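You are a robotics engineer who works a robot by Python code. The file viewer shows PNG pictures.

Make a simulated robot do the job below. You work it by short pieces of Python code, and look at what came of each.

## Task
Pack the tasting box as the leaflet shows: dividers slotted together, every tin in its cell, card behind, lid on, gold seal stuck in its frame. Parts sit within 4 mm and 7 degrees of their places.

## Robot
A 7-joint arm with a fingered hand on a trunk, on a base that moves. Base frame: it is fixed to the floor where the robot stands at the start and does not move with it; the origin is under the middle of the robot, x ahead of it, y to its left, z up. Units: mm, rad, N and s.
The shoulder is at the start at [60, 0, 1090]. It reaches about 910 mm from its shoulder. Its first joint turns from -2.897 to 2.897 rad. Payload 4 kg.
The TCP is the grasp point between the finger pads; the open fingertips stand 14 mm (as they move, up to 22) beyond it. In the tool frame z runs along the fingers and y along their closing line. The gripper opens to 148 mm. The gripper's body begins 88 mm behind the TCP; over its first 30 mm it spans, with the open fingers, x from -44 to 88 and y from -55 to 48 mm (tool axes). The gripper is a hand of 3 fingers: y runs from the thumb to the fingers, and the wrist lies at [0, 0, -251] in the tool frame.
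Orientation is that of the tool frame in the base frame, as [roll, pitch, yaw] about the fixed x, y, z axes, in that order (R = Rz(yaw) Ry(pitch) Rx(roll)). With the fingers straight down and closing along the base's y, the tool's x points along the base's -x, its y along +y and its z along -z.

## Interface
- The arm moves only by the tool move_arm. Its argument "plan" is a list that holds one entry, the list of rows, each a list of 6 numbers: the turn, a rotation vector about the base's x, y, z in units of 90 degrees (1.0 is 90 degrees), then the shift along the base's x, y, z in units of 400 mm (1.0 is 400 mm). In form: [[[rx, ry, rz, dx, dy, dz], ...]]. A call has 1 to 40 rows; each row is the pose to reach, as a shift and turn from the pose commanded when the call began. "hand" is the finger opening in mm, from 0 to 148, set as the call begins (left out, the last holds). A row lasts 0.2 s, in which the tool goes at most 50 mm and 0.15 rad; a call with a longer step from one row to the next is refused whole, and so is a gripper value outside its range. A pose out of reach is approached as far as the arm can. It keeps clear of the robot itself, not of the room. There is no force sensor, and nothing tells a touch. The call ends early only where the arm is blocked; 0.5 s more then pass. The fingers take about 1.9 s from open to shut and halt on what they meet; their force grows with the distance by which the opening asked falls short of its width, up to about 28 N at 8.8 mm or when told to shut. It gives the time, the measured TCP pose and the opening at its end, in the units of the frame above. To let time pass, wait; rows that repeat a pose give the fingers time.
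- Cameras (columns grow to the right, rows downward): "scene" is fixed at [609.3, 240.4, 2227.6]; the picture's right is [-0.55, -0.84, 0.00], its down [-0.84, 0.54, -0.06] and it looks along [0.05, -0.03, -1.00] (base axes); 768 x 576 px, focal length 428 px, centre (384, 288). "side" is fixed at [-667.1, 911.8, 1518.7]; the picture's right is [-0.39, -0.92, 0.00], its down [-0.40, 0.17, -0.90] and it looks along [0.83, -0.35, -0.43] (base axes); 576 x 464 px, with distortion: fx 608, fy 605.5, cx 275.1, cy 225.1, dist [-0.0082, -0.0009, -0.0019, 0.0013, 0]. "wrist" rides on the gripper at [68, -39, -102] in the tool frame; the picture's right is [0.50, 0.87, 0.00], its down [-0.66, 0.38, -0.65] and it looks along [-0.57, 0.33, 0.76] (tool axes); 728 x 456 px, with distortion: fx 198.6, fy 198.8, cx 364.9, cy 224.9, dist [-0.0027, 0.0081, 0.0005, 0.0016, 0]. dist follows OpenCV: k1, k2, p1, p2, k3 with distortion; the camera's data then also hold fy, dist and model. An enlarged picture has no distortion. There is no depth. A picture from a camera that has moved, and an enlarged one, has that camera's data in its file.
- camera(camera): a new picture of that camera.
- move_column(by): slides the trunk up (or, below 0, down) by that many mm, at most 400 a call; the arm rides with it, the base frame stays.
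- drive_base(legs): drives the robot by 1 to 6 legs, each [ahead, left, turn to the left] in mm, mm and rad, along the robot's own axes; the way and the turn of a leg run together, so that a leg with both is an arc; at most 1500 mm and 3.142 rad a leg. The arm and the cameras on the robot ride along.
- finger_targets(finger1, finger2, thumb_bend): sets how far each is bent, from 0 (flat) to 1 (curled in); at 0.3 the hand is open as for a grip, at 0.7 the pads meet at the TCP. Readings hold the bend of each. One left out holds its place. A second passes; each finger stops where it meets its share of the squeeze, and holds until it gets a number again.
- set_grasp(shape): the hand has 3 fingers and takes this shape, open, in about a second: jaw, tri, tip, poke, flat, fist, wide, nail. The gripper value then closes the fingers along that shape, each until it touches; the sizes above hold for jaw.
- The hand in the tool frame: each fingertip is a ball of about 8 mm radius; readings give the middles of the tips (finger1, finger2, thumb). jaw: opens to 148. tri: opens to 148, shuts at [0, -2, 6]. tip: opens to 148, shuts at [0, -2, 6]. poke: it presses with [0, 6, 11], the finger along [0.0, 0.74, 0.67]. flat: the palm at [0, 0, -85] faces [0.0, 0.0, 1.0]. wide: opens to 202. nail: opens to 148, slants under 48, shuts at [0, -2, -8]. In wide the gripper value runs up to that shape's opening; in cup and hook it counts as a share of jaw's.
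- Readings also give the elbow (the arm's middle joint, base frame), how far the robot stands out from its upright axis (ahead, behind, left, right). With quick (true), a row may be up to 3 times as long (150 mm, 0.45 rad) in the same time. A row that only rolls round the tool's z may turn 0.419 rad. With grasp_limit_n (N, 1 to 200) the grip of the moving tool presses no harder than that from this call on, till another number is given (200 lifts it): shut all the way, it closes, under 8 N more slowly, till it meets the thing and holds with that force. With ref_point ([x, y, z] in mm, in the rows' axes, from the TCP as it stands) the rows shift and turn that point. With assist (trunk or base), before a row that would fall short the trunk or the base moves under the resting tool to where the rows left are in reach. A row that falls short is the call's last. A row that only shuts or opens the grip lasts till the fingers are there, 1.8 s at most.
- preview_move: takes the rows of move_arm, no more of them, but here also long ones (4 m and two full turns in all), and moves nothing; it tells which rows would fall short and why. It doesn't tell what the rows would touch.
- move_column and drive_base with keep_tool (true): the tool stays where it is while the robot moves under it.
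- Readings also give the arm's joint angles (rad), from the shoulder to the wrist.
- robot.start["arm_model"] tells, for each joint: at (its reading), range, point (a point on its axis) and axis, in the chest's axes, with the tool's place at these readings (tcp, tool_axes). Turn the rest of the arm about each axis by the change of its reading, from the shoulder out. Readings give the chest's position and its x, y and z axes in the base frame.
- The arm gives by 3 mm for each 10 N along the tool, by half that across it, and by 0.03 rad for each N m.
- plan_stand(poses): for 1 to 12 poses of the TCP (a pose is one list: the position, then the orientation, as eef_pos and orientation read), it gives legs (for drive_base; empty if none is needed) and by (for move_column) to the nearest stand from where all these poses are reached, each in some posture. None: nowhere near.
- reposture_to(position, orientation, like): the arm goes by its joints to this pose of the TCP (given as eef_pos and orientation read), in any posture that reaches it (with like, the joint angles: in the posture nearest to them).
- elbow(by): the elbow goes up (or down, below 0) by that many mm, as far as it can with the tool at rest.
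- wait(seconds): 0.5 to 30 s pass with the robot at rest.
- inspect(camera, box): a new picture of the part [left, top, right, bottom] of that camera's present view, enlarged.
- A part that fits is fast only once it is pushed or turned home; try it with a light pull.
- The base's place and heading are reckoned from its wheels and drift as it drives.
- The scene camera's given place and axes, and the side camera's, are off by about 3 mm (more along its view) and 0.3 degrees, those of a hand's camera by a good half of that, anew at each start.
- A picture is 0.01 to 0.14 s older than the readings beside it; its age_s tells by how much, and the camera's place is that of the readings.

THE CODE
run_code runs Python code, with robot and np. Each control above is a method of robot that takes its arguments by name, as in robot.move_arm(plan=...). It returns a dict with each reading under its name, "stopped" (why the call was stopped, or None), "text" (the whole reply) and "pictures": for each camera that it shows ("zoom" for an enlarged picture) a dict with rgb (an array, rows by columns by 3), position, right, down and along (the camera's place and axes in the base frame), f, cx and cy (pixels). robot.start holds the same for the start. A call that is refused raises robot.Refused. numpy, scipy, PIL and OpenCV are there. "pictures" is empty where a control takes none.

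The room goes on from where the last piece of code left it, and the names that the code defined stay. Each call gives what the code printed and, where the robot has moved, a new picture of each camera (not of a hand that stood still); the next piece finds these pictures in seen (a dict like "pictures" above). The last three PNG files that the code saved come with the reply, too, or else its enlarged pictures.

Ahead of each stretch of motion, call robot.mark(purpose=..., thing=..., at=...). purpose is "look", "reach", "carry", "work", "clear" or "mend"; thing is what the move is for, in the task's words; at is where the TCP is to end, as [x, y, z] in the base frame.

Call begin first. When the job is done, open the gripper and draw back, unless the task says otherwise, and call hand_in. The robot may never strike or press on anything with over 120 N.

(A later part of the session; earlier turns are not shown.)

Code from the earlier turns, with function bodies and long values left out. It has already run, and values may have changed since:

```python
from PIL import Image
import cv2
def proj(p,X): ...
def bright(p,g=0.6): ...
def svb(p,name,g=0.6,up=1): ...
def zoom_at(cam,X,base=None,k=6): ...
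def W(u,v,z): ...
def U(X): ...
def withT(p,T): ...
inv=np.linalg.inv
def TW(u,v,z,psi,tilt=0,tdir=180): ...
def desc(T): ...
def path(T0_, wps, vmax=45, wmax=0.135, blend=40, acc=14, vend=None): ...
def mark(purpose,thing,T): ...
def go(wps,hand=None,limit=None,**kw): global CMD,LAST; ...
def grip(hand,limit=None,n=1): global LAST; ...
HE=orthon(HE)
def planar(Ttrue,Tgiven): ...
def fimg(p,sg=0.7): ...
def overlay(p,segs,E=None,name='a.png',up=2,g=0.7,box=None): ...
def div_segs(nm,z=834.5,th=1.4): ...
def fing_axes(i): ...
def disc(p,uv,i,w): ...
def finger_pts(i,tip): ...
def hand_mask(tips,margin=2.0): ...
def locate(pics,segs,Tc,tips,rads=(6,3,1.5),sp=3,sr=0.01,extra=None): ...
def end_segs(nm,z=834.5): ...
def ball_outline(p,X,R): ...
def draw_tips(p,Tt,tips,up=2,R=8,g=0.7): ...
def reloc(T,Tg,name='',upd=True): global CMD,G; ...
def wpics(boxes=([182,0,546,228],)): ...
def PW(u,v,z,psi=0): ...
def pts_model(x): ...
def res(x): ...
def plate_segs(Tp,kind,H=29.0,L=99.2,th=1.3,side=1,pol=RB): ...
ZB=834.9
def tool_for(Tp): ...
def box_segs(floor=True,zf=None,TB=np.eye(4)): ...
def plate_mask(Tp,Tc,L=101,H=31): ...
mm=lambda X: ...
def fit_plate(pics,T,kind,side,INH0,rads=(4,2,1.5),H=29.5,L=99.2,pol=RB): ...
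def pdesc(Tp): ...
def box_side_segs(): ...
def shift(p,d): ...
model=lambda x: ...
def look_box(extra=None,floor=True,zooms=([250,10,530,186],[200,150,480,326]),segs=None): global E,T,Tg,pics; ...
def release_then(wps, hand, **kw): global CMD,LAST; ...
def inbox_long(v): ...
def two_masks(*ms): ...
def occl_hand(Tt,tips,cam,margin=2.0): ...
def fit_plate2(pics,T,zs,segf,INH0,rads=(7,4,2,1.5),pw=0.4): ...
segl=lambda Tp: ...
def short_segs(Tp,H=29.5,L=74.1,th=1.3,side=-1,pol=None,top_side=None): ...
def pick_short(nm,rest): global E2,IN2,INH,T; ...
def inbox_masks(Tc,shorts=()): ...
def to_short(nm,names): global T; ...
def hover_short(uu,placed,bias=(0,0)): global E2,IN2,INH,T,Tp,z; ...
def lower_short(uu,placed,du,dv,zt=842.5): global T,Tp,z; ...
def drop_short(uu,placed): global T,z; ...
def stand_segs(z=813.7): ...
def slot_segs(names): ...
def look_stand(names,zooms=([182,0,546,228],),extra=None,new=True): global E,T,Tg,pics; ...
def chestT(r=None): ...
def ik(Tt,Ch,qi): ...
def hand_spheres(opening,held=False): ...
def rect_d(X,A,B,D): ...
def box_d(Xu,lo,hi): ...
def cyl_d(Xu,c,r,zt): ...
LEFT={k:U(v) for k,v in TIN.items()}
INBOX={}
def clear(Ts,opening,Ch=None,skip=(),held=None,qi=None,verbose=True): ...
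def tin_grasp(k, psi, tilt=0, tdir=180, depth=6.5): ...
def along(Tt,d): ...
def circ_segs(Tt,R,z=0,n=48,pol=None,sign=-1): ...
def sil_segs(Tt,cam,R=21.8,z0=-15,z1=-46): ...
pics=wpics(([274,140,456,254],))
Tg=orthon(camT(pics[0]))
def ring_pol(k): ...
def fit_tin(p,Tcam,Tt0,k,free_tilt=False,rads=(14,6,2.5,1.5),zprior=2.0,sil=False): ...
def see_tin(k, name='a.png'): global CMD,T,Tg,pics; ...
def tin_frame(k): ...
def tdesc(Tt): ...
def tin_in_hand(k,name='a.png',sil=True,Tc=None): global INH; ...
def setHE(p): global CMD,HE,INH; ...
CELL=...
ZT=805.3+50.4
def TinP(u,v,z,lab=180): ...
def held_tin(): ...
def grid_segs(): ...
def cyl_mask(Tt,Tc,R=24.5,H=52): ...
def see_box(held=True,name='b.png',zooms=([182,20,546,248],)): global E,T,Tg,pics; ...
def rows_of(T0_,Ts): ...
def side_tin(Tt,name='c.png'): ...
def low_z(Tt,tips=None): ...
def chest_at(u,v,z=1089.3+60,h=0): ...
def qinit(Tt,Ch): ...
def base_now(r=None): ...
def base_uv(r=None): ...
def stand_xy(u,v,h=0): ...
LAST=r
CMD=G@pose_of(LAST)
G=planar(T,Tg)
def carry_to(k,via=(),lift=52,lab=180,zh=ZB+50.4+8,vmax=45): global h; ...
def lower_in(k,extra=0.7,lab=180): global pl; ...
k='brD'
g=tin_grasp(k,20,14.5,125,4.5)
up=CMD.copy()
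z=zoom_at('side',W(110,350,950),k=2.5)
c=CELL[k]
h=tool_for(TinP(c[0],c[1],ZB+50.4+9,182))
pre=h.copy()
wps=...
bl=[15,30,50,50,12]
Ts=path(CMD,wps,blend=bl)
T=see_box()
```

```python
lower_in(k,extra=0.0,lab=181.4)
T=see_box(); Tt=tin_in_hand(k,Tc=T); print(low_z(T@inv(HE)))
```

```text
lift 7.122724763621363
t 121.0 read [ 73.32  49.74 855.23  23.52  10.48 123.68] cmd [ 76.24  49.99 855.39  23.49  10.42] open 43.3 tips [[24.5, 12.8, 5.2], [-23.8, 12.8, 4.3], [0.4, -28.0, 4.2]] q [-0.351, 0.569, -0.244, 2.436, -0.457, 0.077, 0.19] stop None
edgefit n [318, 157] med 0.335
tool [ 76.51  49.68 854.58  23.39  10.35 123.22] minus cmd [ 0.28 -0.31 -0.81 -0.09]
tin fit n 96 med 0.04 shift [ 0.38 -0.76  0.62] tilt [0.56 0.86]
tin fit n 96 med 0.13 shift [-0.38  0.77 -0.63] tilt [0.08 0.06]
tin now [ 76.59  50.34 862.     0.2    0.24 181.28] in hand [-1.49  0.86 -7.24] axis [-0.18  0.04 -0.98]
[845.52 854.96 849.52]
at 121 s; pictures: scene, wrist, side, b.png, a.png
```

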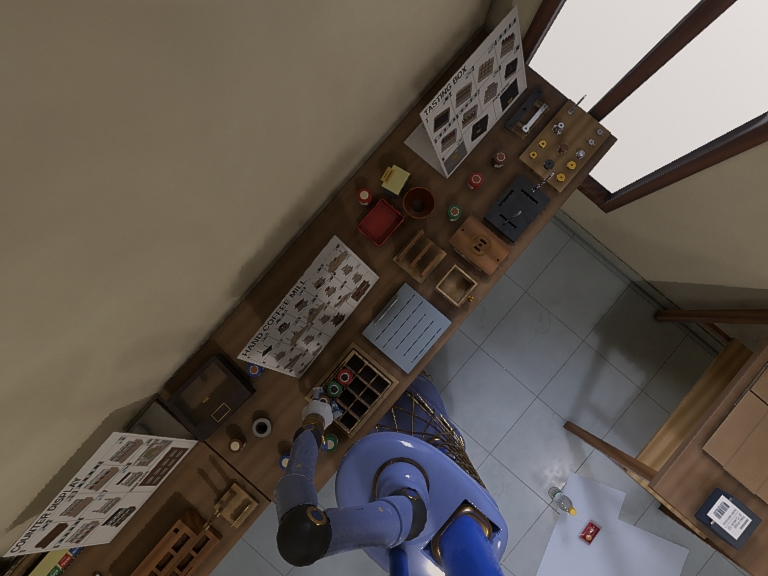

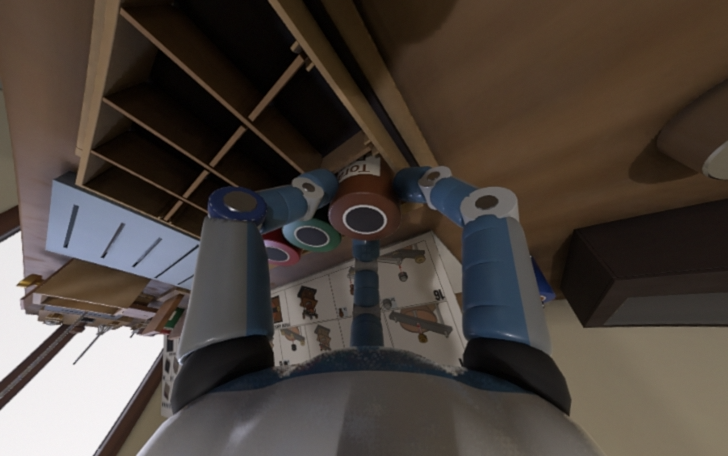

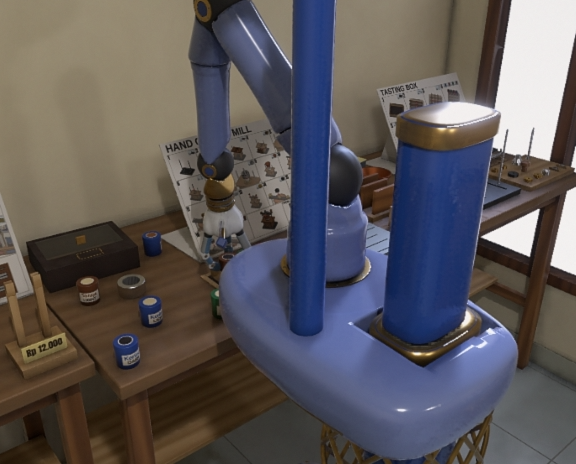

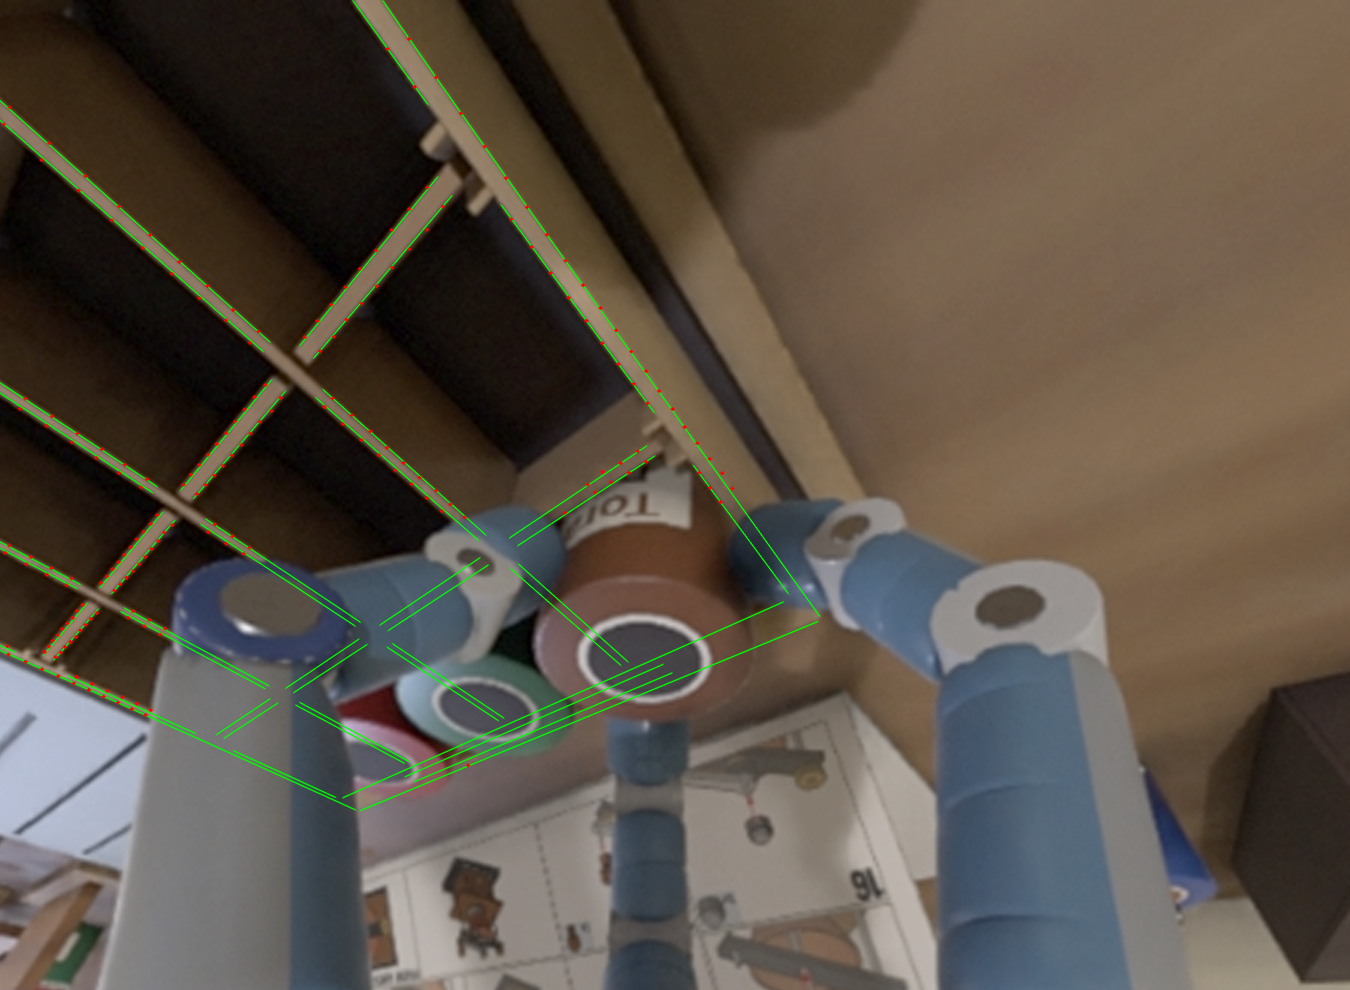

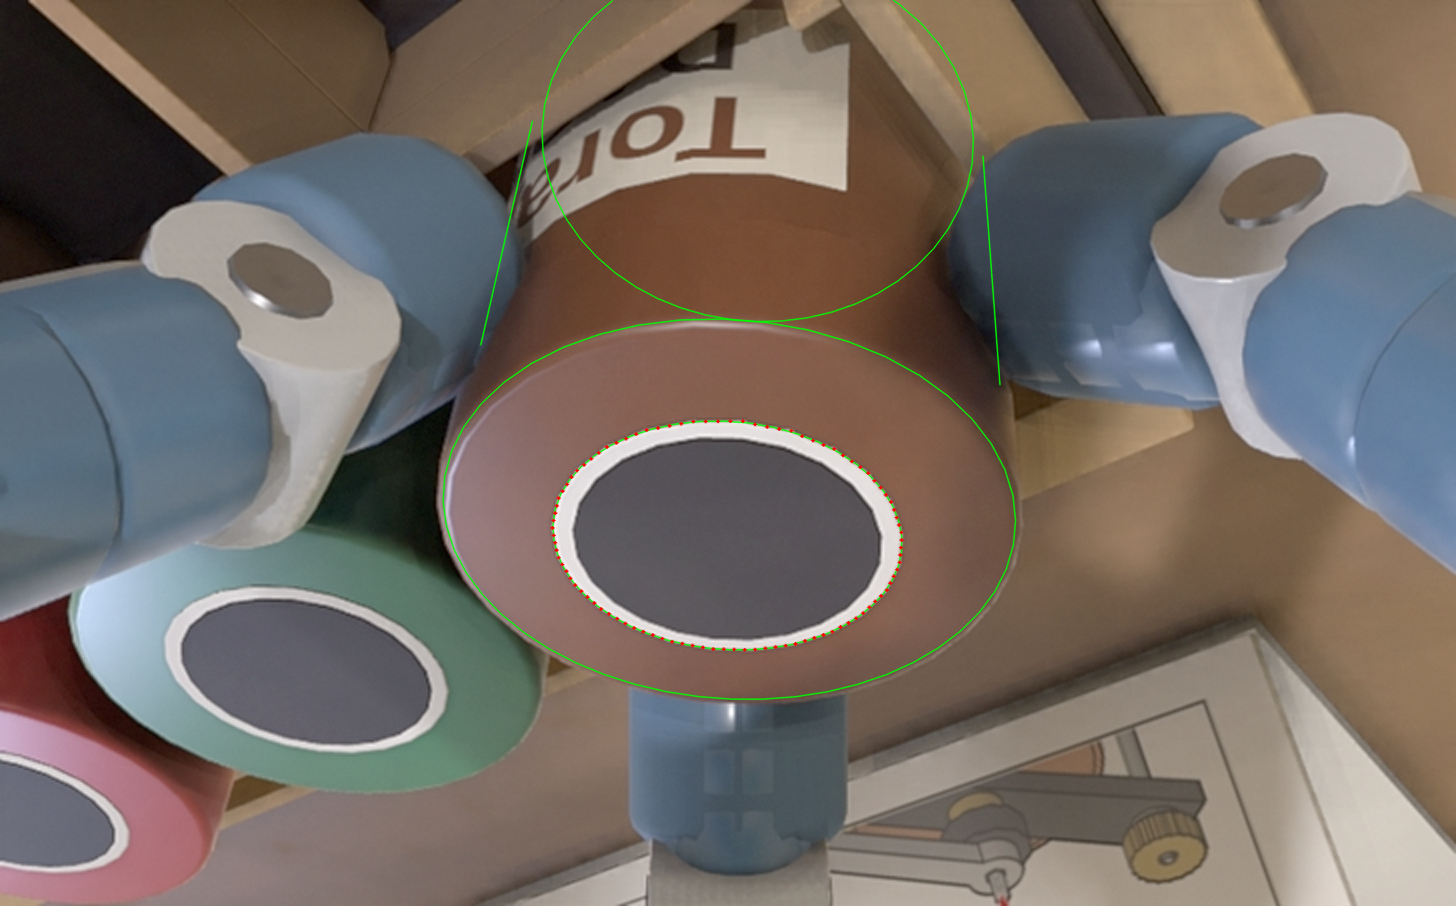

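```python
INBOX[k]=CELL[k]; reloc(T,Tg,'placed brD')
up=CMD.copy(); up[2,3]+=34
mark('clear','brown dark tin',up); grip(53)
k='blD'; g=tin_grasp(k,-18,0,0,5.0); h=along(g,-40)
wps=[(up,22),TW(250,10,915,5,5,125),TW(380,-68,902,-16,0,0),(h,20)]; bl=[15,60,12]
Ts=path(CMD,wps,blend=bl); clear(Ts+[g],66,skip=('brD',k))
mark('reach','blue dark tin',g)
go(wps,blend=bl,hand=64)
T=see_tin(k); reloc(T,Tg,'hover blD')
z=zoom_at('scene',W(0,0,850),k=6); svb(z,'c.png',0.6,1)
```

```text
vision [ 76.51  49.68 854.58  23.39  10.35 123.22] | minus cmd [ 0.28 -0.31 -0.81 -0.09]
t 122.4 read [ 74.55  50.17 855.88  23.54  10.45 124.66] cmd [ 76.51  49.68 854.58  23.39  10.35] open 52.9 tips [[29.5, 16.7, 5.5], [-29.2, 17.3, 6.0], [0.0, -34.1, 6.1]] q [-0.351, 0.569, -0.244, 2.438, -0.457, 0.075, 0.19] stop None
ik err 0.0 q4 min 2.18 q7 0.48 1.34 [((10.6, 0, 29), 'grD'), ((11.9, 0, 14), 'box'), ((23.6, 12, 4), 'price')]
t 125.3 read [389.24 -73.11 891.58 -17.78   0.39 126.64] cmd [392.67 -75.16 890.9  -18.     0.  ] open 64.7 tips [[33.6, 20.1, 6.1], [-35.2, 20.1, 6.1], [0.0, -39.8, 6.5]] q [-1.073, 0.524, -0.054, 2.19, 0.051, 0.431, 1.288] stop None
tin fit n 96 med 0.05 shift [ 1.18 -0.48  0.03] tilt [-0.01 -0.  ]
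tin fit n 96 med 0.12 shift [-1.49  0.57 -2.69] tilt [0.03 0.04]
tin offset [-0.31  0.09 -2.67]
vision [ 392.97  -75.25  893.57  -18.      0.   -115.61] | minus cmd [ 0.31 -0.09  2.67  0.  ]
at 125 s; pictures: scene, wrist, side, a.png, c.png
```

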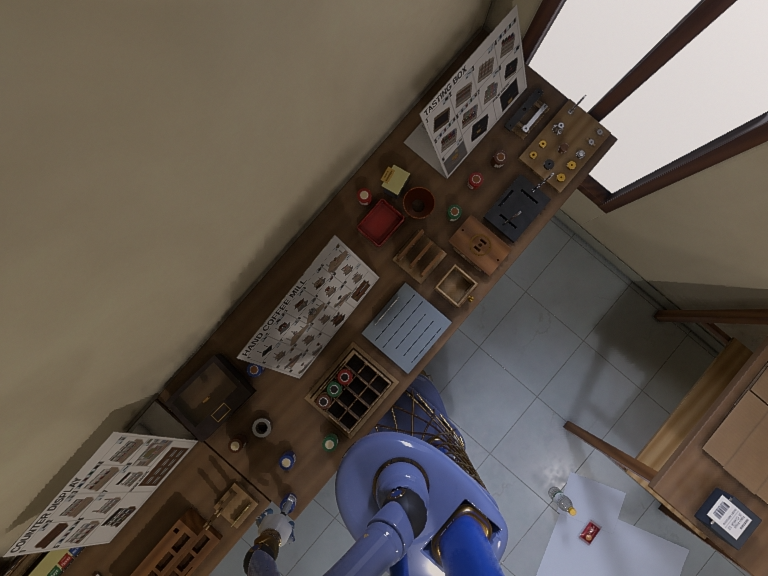

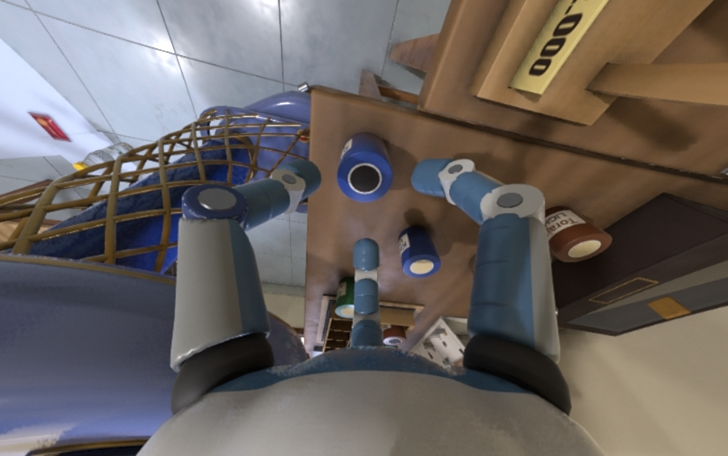

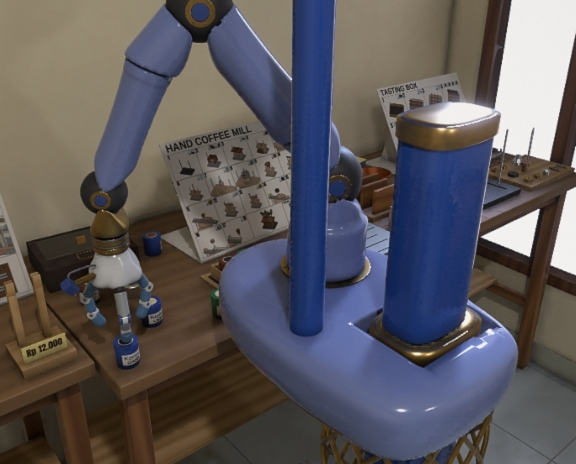

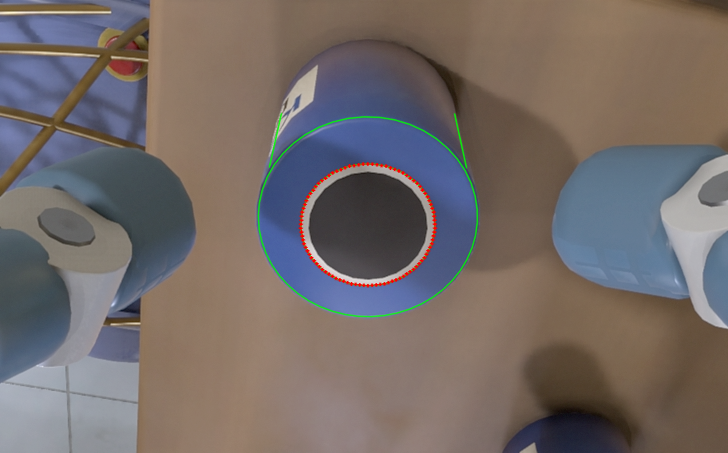

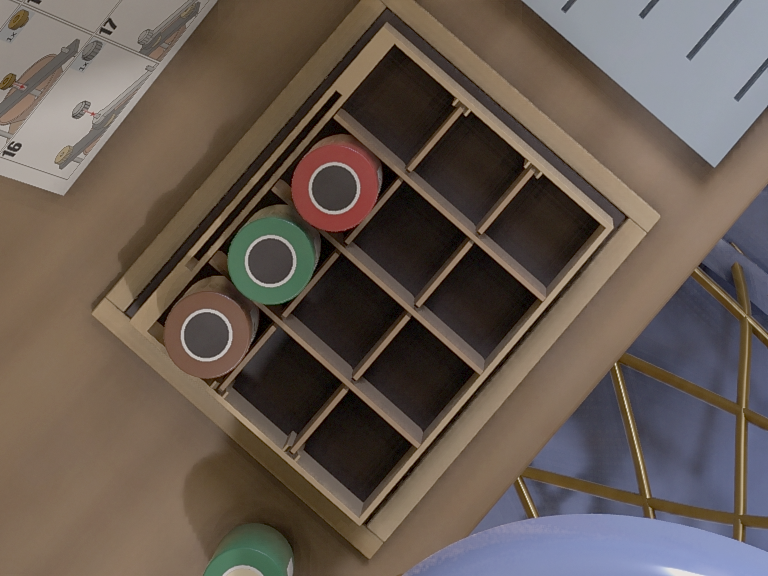

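```python
r0=LAST; c0=CMD.copy(); g[2,3]+=0.7
go([(g,22)])
print('cmd shift',(CMD-c0)[:3,3],'read shift',np.array(LAST['eef_pos'])-r0['eef_pos'])
INH=inv(CMD)@tin_frame(k)
grip(30,limit=14)
Tt=tin_in_hand(k)
```

```text
t 126.5 read [389.14 -74.31 851.27 -17.73   0.24 133.17] cmd [392.67 -75.16 851.6  -18.     0.  ] open 64.7 tips [[33.6, 20.1, 6.1], [-35.2, 20.1, 6.1], [0.0, -39.8, 6.5]] q [-1.065, 0.644, -0.04, 2.182, 0.061, 0.319, 1.279] stop None
cmd shift [  0.18  -0.27 -41.97] read shift [ -0.7   0.7 -42.2]
t 127.6 read [389.04 -74.33 851.27 -17.73   0.34 142.6 ] cmd [392.67 -75.16 851.6  -18.     0.  ] open 42.6 tips [[24.1, 13.7, 5.0], [-23.8, 14.2, 4.4], [0.9, -27.4, 4.6]] q [-1.065, 0.644, -0.04, 2.183, 0.061, 0.318, 1.278] stop None
tin fit n 96 med 0.11 shift [0.87 0.73 3.04] tilt [ 0.06 -0.  ]
tin fit n 96 med 0.15 shift [-0.98  0.43 -1.24] tilt [0.24 0.14]
tin now [392.55 -74.   852.22   0.2   -0.19 192.  ] in hand [ 0.25  1.13 -0.62] axis [ 0. -0. -1.]
at 128 s; pictures: scene, wrist, side, a.png
```

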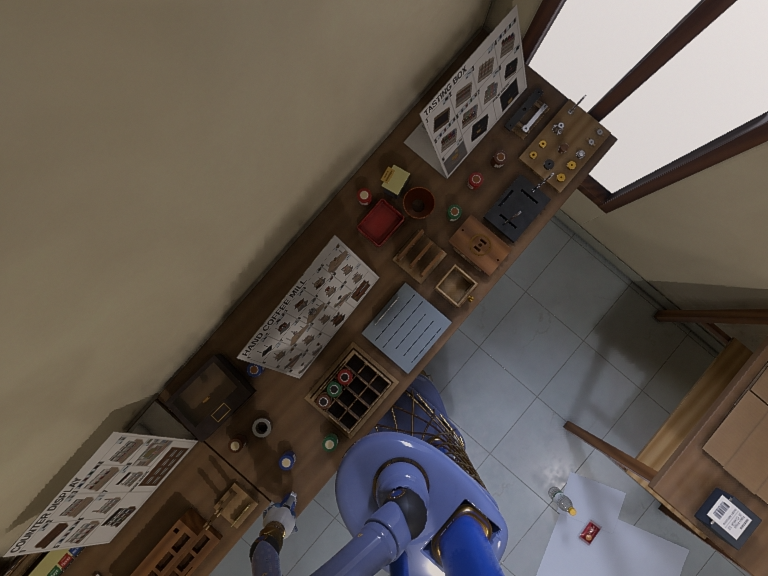

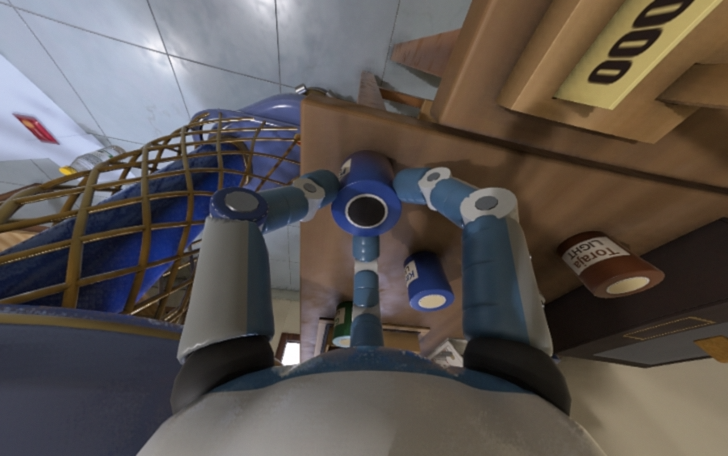

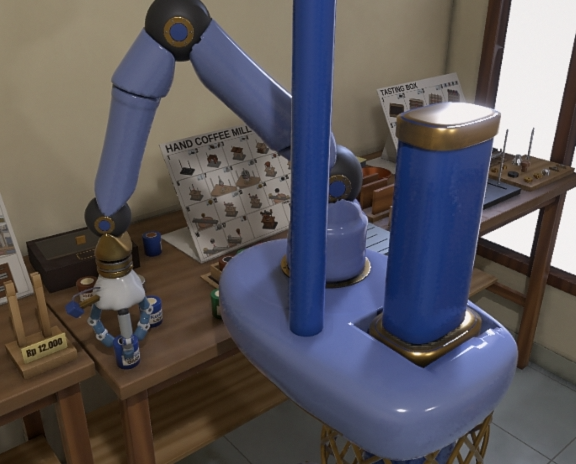

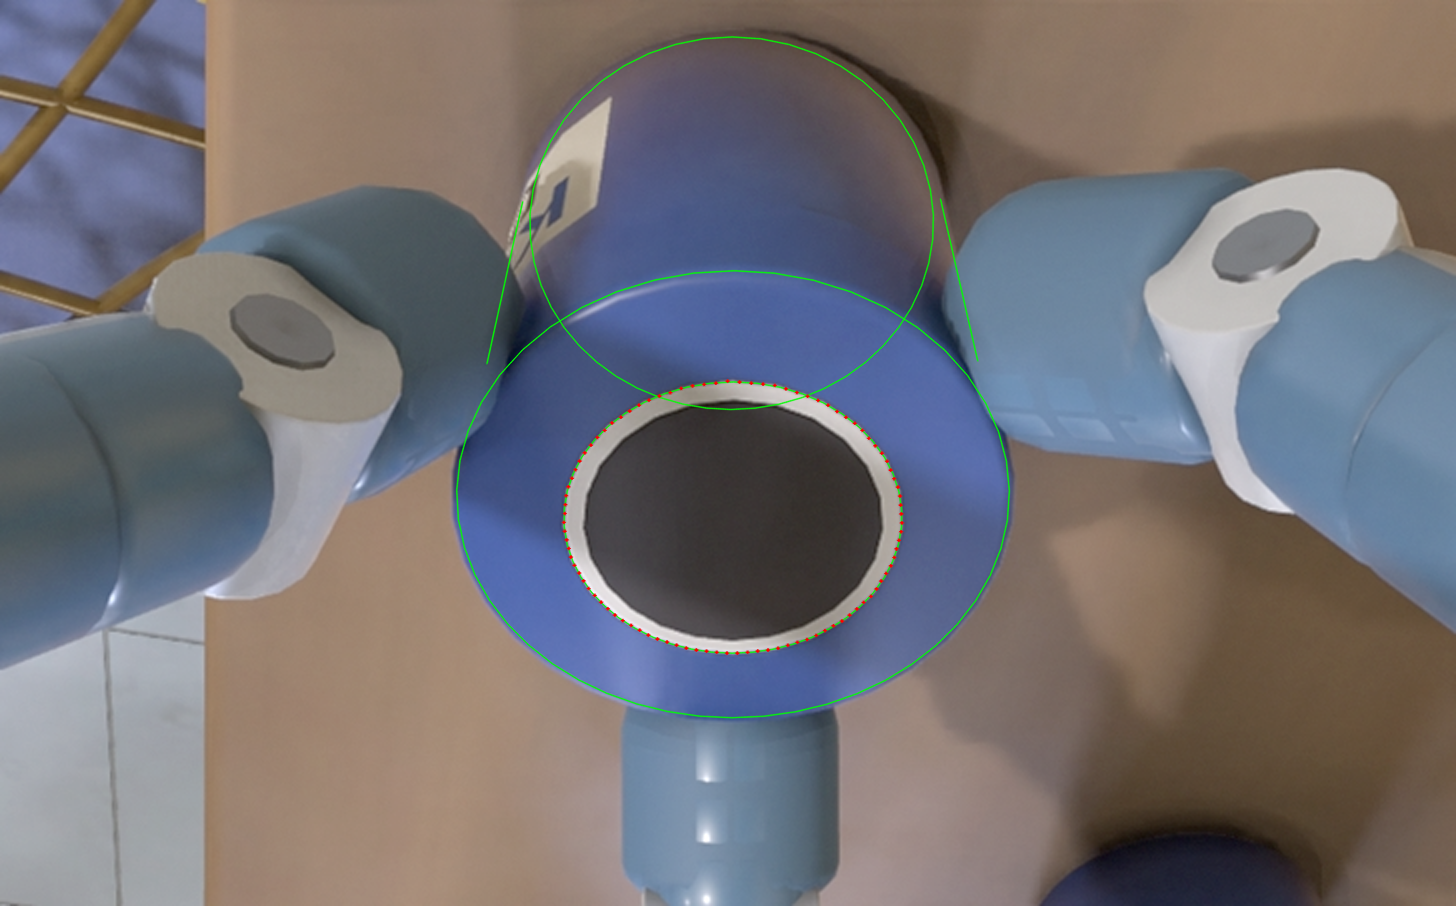

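```python
LEFT.pop(k,None); c=CELL[k]; h=tool_for(TinP(c[0],c[1],ZB+50.4+8,180)); pre=h.copy(); pre[2,3]=921
wps=[(TW(388,-70,918,-18),32),TW(240,50,925,-22),TW(60,66,925,-27),pre,(h,18)]
bl=[30,60,50,14]
Ts=path(CMD,wps,blend=bl); clear(Ts,43,held=held_tin()); print(desc(h))
mark('carry','blue dark tin',tool_for(TinP(*CELL[k],ZT)))
go(wps,blend=bl)
T=see_box(); Tt=tin_in_hand(k,Tc=T); reloc(T,Tg,'over cell blD')
```

```text
ik err 0.0 q4 min 2.18 q7 0.06 1.33 [((5.5, 17, 85), 'rdD'), ((6.3, 17, 79), 'box'), ((10.3, 0, 86), 'table'), ((16.3, 12, 86), 'grD'), ((17.2, 11, 86), 'brD'), ((20.4, 5, 85), 'blL'), ((26.5, 1, 4), 'price')]
[-75.65  49.49 892.68 -30.     0.27 -59.43]
t 131.6 read [-78.83  50.07 892.87 -29.59   0.07 -88.93] cmd [-75.65  49.49 892.68 -30.     0.27] open 42.1 tips [[24.1, 13.7, 5.0], [-23.8, 14.2, 4.4], [0.9, -27.4, 4.6]] q [0.347, 0.504, -0.12, 2.243, 0.155, 0.401, -0.084] stop None
edgefit n [283, 246] med 0.221
tool [-75.37  50.56 891.09 -29.43   0.41  41.97] minus cmd [ 0.28  1.07 -1.59  0.57]
tin fit n 96 med 0.08 shift [0.96 0.08 1.03] tilt [0.05 0.  ]
tin fit n 96 med 0.14 shift [-1.08  0.24 -1.2 ] tilt [ 0.03 -0.12]
tin now [-75.82  51.99 891.54   0.54   0.28 180.57] in hand [ 0.31  1.47 -0.46] axis [ 0. -0. -1.]
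vision [-75.37  50.56 891.09 -29.43   0.41  41.97] | minus cmd [ 0.28  1.07 -1.59  0.57]
at 132 s; pictures: scene, wrist, side, b.png, a.png
```

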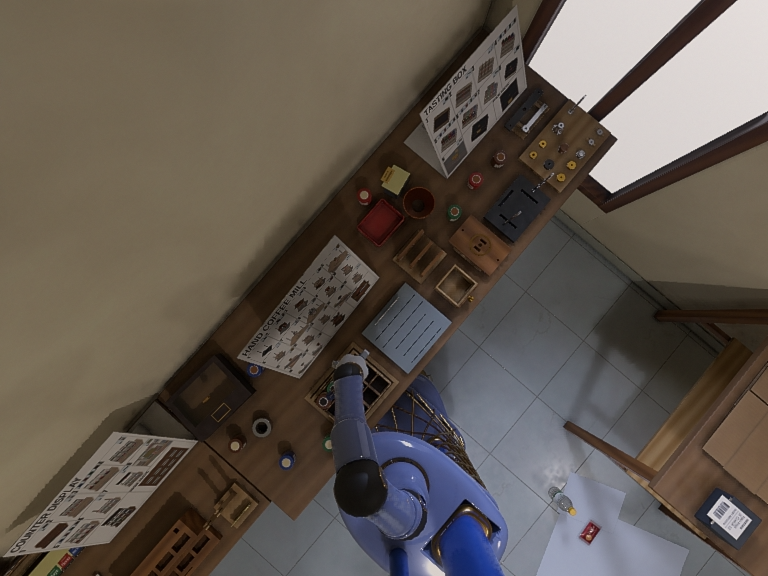

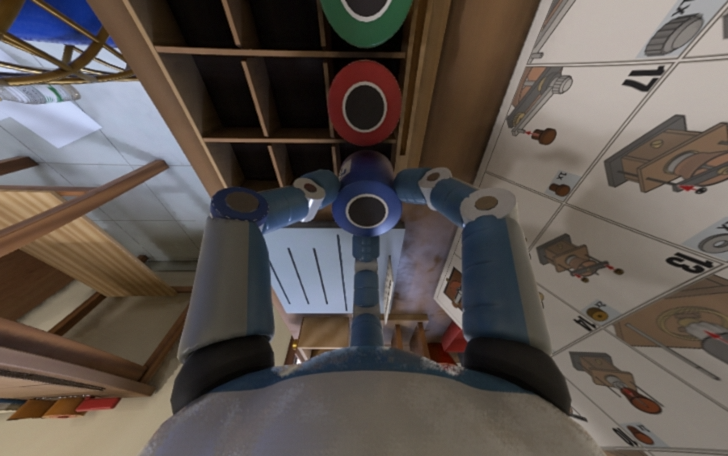

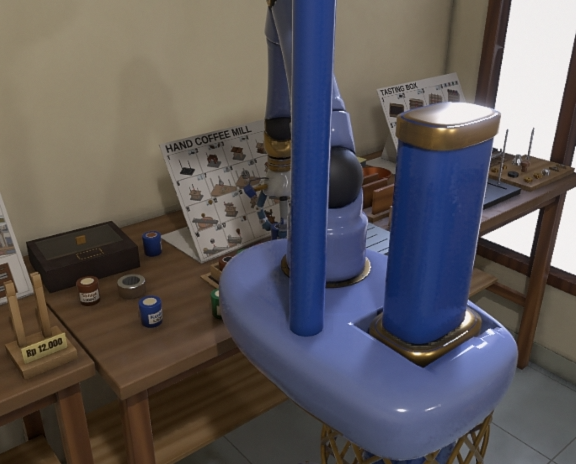

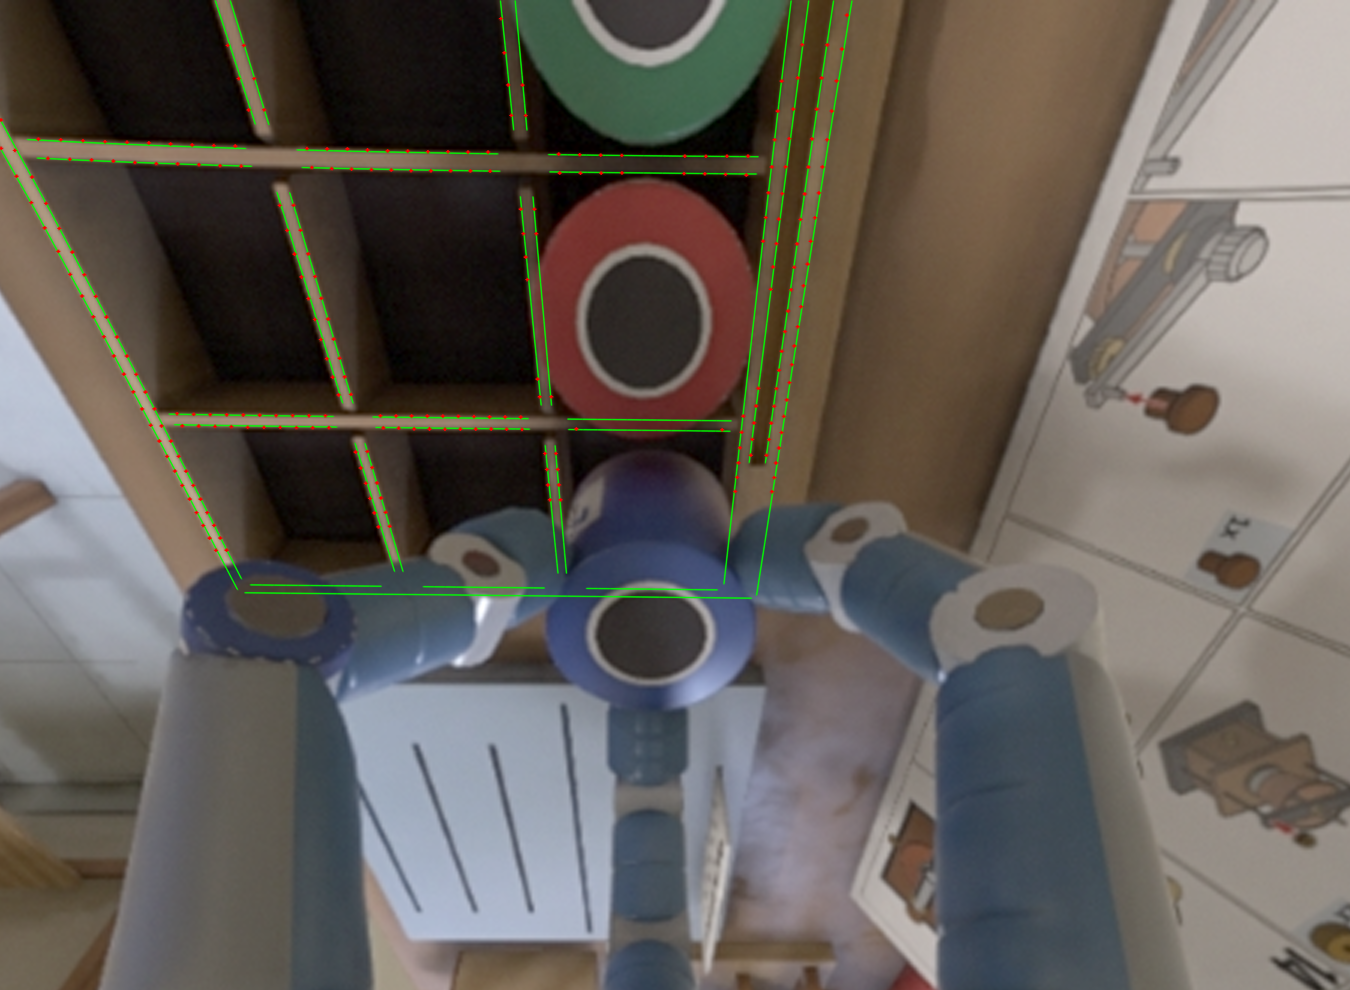

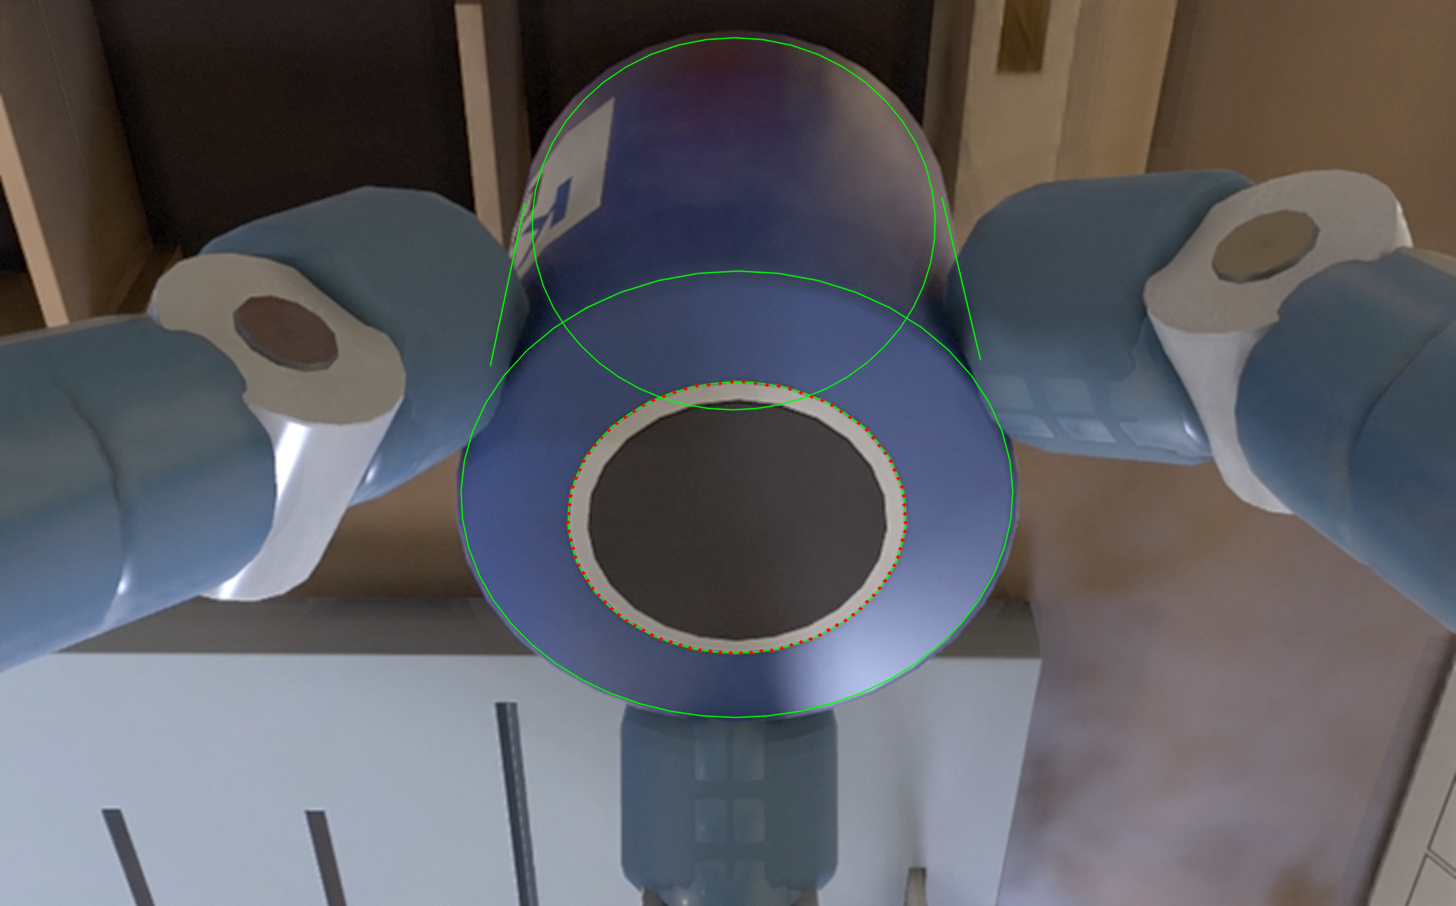

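```python
def lower_in(k,extra=0.5,lab=None):
    global pl
    lab=tdesc(CMD@INH)[5] if lab is None else lab
    c=CELL[k]; pl=tool_for(TinP(c[0],c[1],ZT,lab)); lift=max(extra,ZB+11.5-low_z(pl).min()); pl[2,3]+=lift; print('lift',lift)
    mid=tool_for(TinP(c[0],c[1],min(ZB+50.4+2.5,tdesc(CMD@INH)[2]-1),lab))
    go([(mid,8),(pl,12)],blend=2)
lower_in(k)
T=see_box(); Tt=tin_in_hand(k,Tc=T); print(low_z(T@inv(HE)))
```

```text
lift 0.5
t 132.7 read [ -78.46   49.25  854.32  -29.64    0.63 -122.73] cmd [-75.54  49.17 855.74 -29.43   0.26] open 42.1 tips [[24.1, 13.7, 5.0], [-23.8, 14.2, 4.4], [0.9, -27.4, 4.6]] q [0.394, 0.602, -0.077, 2.244, 0.183, 0.298, -0.12] stop None
edgefit n [242, 187] med 0.225
tool [ -75.58   47.88  855.68  -29.37    0.08 -143.51] minus cmd [-0.04 -1.29 -0.06  0.06]
tin fit n 96 med 0.08 shift [ 1.07 -0.24  1.2 ] tilt [ 0.05 -0.  ]
tin fit n 96 med 0.14 shift [-1.03  0.24 -1.15] tilt [-0.04 -0.02]
tin now [-76.    49.31 856.19   0.17  -0.07 180.63] in hand [ 0.34  1.45 -0.5 ] axis [ 0. -0. -1.]
[850.72 851.26 851.07]
at 133 s; pictures: scene, wrist, side, b.png, a.png
```

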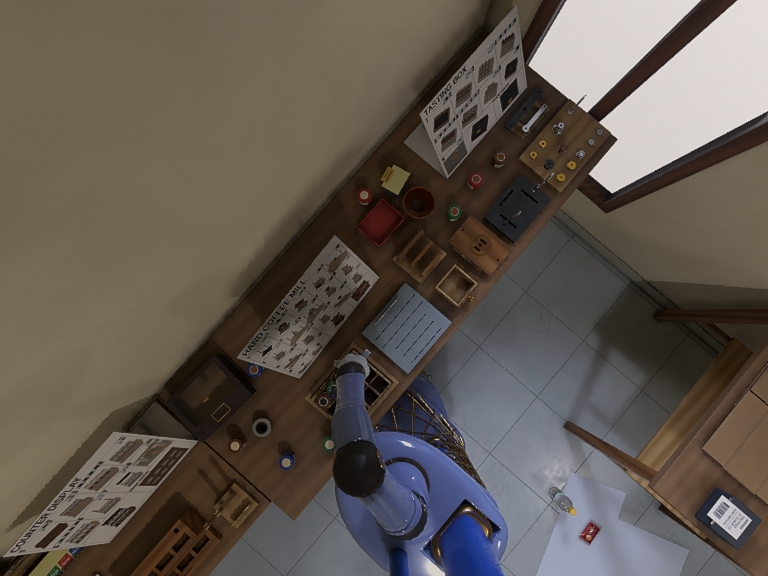

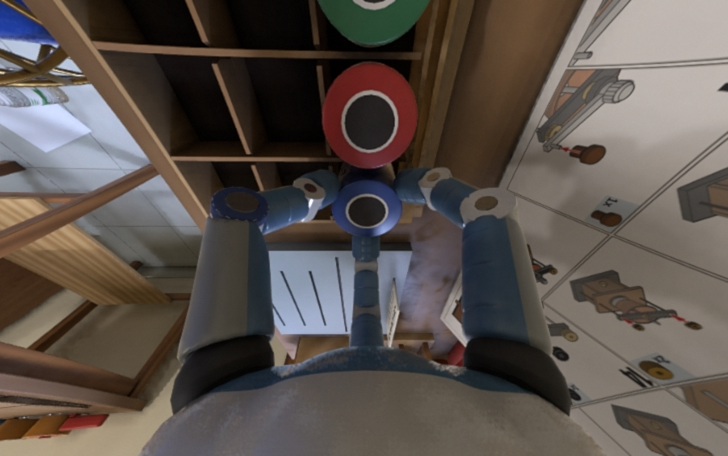

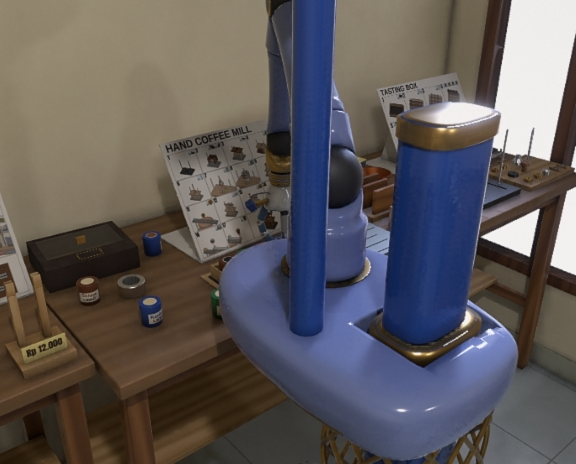

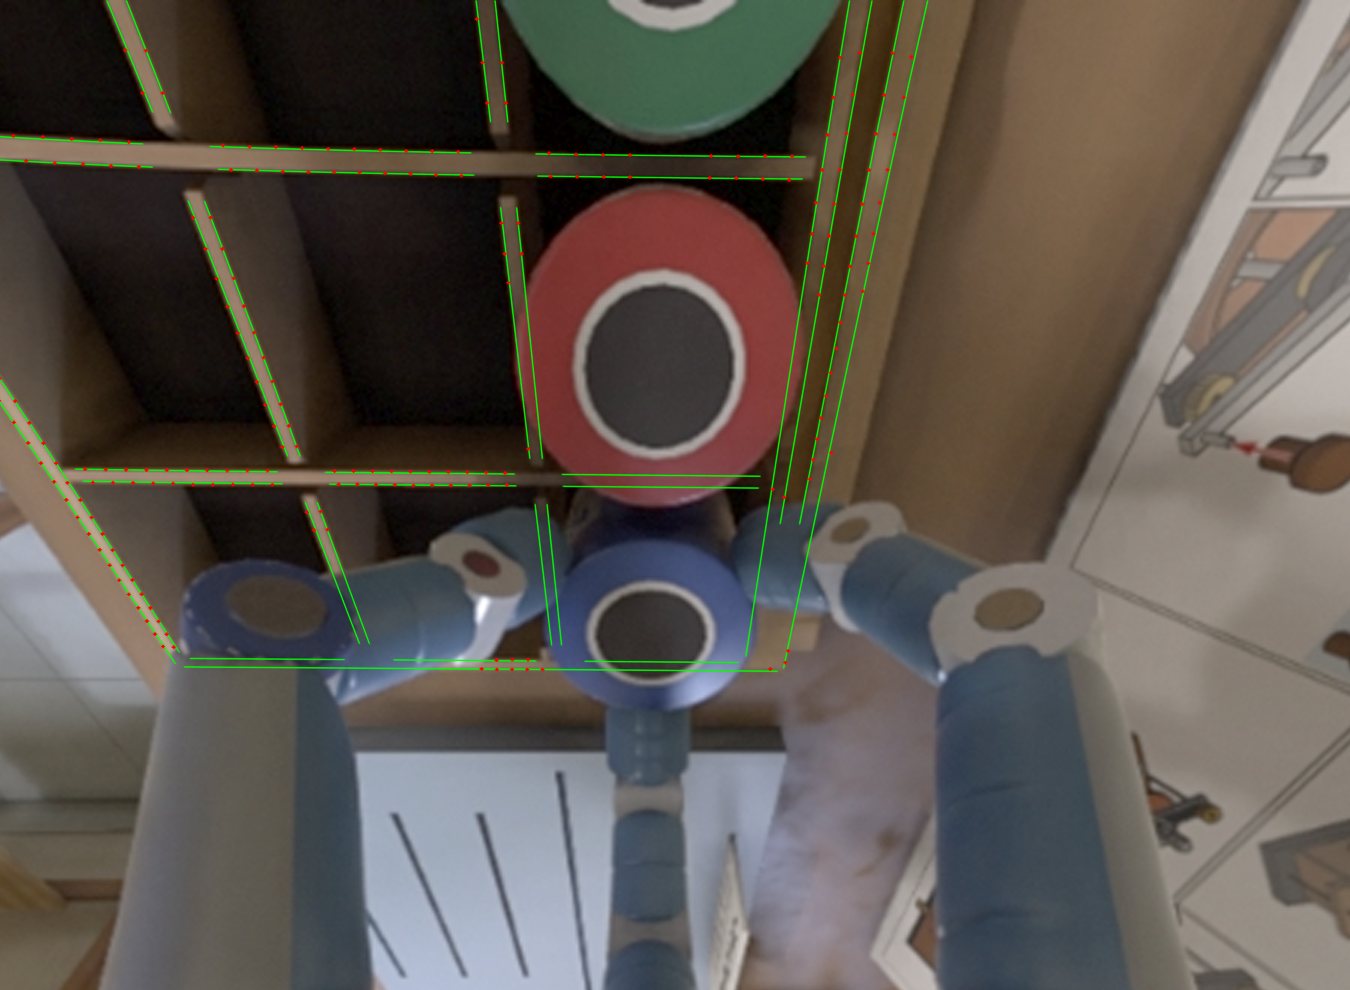

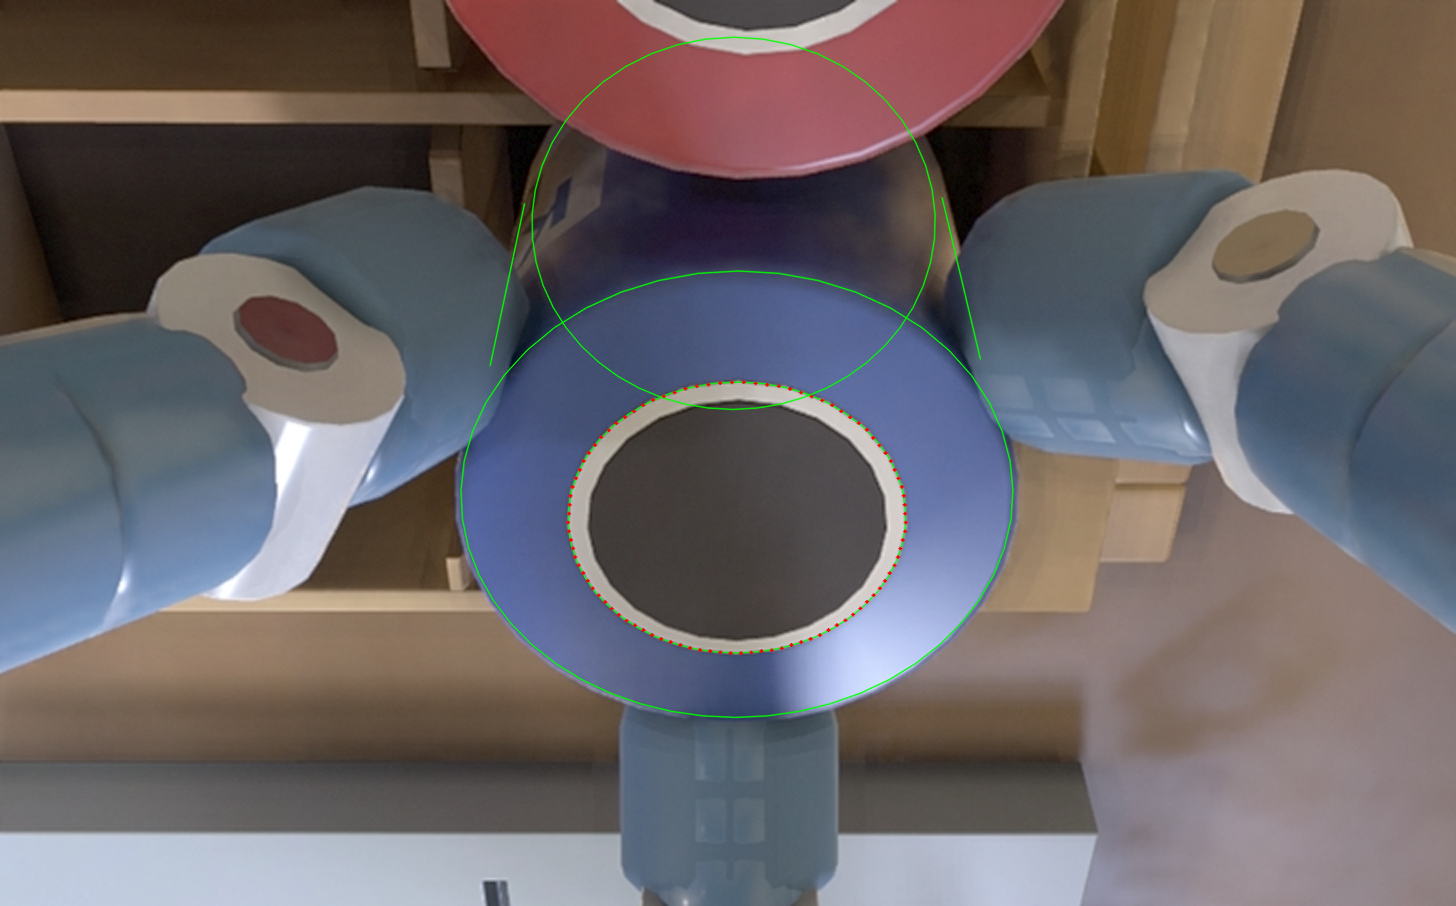

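```python
def lab_segs(Tt,offs=(0,),r=21.9):
    out=[]
    for o in offs:
        for a_ in np.radians([-61.5+o,61.5+o]):
            out.append(tuple((Tt@np.r_[r*np.cos(a_),r*np.sin(a_),z_,1])[:3] for z_ in (-18,-40)))
    return out
def lab_unwrap(p,Tt,name='c.png',g=0.6):
    a_=np.radians(np.arange(-180,180,0.25)); zz=np.arange(0,-52,-0.125)
    A,Z=np.meshgrid(a_,zz); X=np.stack([21.9*np.cos(A),21.9*np.sin(A),Z],-1).reshape(-1,3)@Tt[:3,:3].T+Tt[:3,3]
    uv=proj(p,X).reshape(len(zz),len(a_),2).astype(np.float32); im=cv2.remap(bright(p,g),uv[...,0],uv[...,1],cv2.INTER_CUBIC)
    N=np.stack([np.cos(A),np.sin(A),0*Z],-1).reshape(-1,3)@Tt[:3,:3].T; vis=(np.sum(N*(p['position']-X),1)>0).reshape(A.shape); im[~vis]=0
    im=np.ascontiguousarray(im)
    for d in range(-180,181,10): cv2.line(im,((d+180)*4,0),((d+180)*4,14),(255,255,0),1); (d%30==0) and cv2.putText(im,str(d),((d+180)*4-10,28),0,0.4,(255,255,0))
    for d in (-61.5,61.5): cv2.line(im,(int((d+180)*4),100),(int((d+180)*4),400),(0,255,0),1)
    Image.fromarray(im).save(name); return im
z_=zoom_at('wrist',Tt[:3,3]-20*Tt[:3,2],base=withT(pics[0],T),k=4)
lab_unwrap(withT(z_,T),Tt)
INBOX[k]=CELL[k]; reloc(T,Tg,'placed blD')
k='blM'
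for psi in (-36,-30,-22,-14):
  for t,td in [(5,90),(3,90),(0,0)]:
    g=tin_grasp(k,psi,t,td,4.0); print(psi,t,td,end=' : ')
    clear([along(g,-40),along(g,-20),g],60,skip=(k,),qi=qinit(g,chestT()))
```

```text
vision [ -75.58   47.88  855.68  -29.37    0.08 -143.51] | minus cmd [-0.04 -1.29 -0.06  0.06]
-36 5 90 : ik err 0.0 q4 min 1.36 q7 0.86 0.87 [((6.0, 2, 38), 'lid'), ((16.6, 0, 55), 'mill leaflet')]
-36 3 90 : ik err 0.0 q4 min 1.37 q7 0.82 0.83 [((7.5, 2, 39), 'lid'), ((11.5, 0, 55), 'mill leaflet')]
-36 0 0 : ik err 0.0 q4 min 1.38 q7 0.75 0.75 [((4.0, 0, 55), 'mill leaflet'), ((8.7, 2, 39), 'lid')]
-30 5 90 : ik err 0.0 q4 min 1.36 q7 0.76 0.77 [((6.6, 2, 9), 'lid'), ((17.3, 0, 55), 'mill leaflet')]
-30 3 90 : ik err 0.0 q4 min 1.37 q7 0.71 0.72 [((7.2, 2, 9), 'lid'), ((12.3, 0, 55), 'mill leaflet')]
-30 0 0 : ik err 0.0 q4 min 1.38 q7 0.64 0.65 [((5.2, 0, 55), 'mill leaflet'), ((8.6, 2, 9), 'lid')]
-22 5 90 : ik err 0.0 q4 min 1.36 q7 0.62 0.63 [((0.6, 2, 9), 'lid'), ((17.8, 1, 57), 'mill leaflet')]
-22 3 90 : ik err 0.0 q4 min 1.37 q7 0.57 0.58 [((1.3, 2, 9), 'lid'), ((12.8, 0, 57), 'mill leaflet')]
-22 0 0 : ik err 0.0 q4 min 1.38 q7 0.51 0.51 [((2.9, 2, 9), 'lid'), ((5.0, 0, 57), 'mill leaflet')]
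-14 5 90 : ik err 0.0 q4 min 1.36 q7 0.48 0.49 [((-4.7, 2, 9), 'lid'), ((16.7, 0, 57), 'mill leaflet')]
-14 3 90 : ik err 0.0 q4 min 1.37 q7 0.43 0.44 [((-4.1, 2, 9), 'lid'), ((11.5, 0, 57), 'mill leaflet')]
-14 0 0 : ik err 0.0 q4 min 1.38 q7 0.37 0.37 [((-1.9, 2, 9), 'lid'), ((3.8, 0, 57), 'mill leaflet')]
at 133 s; pictures: c.png
```

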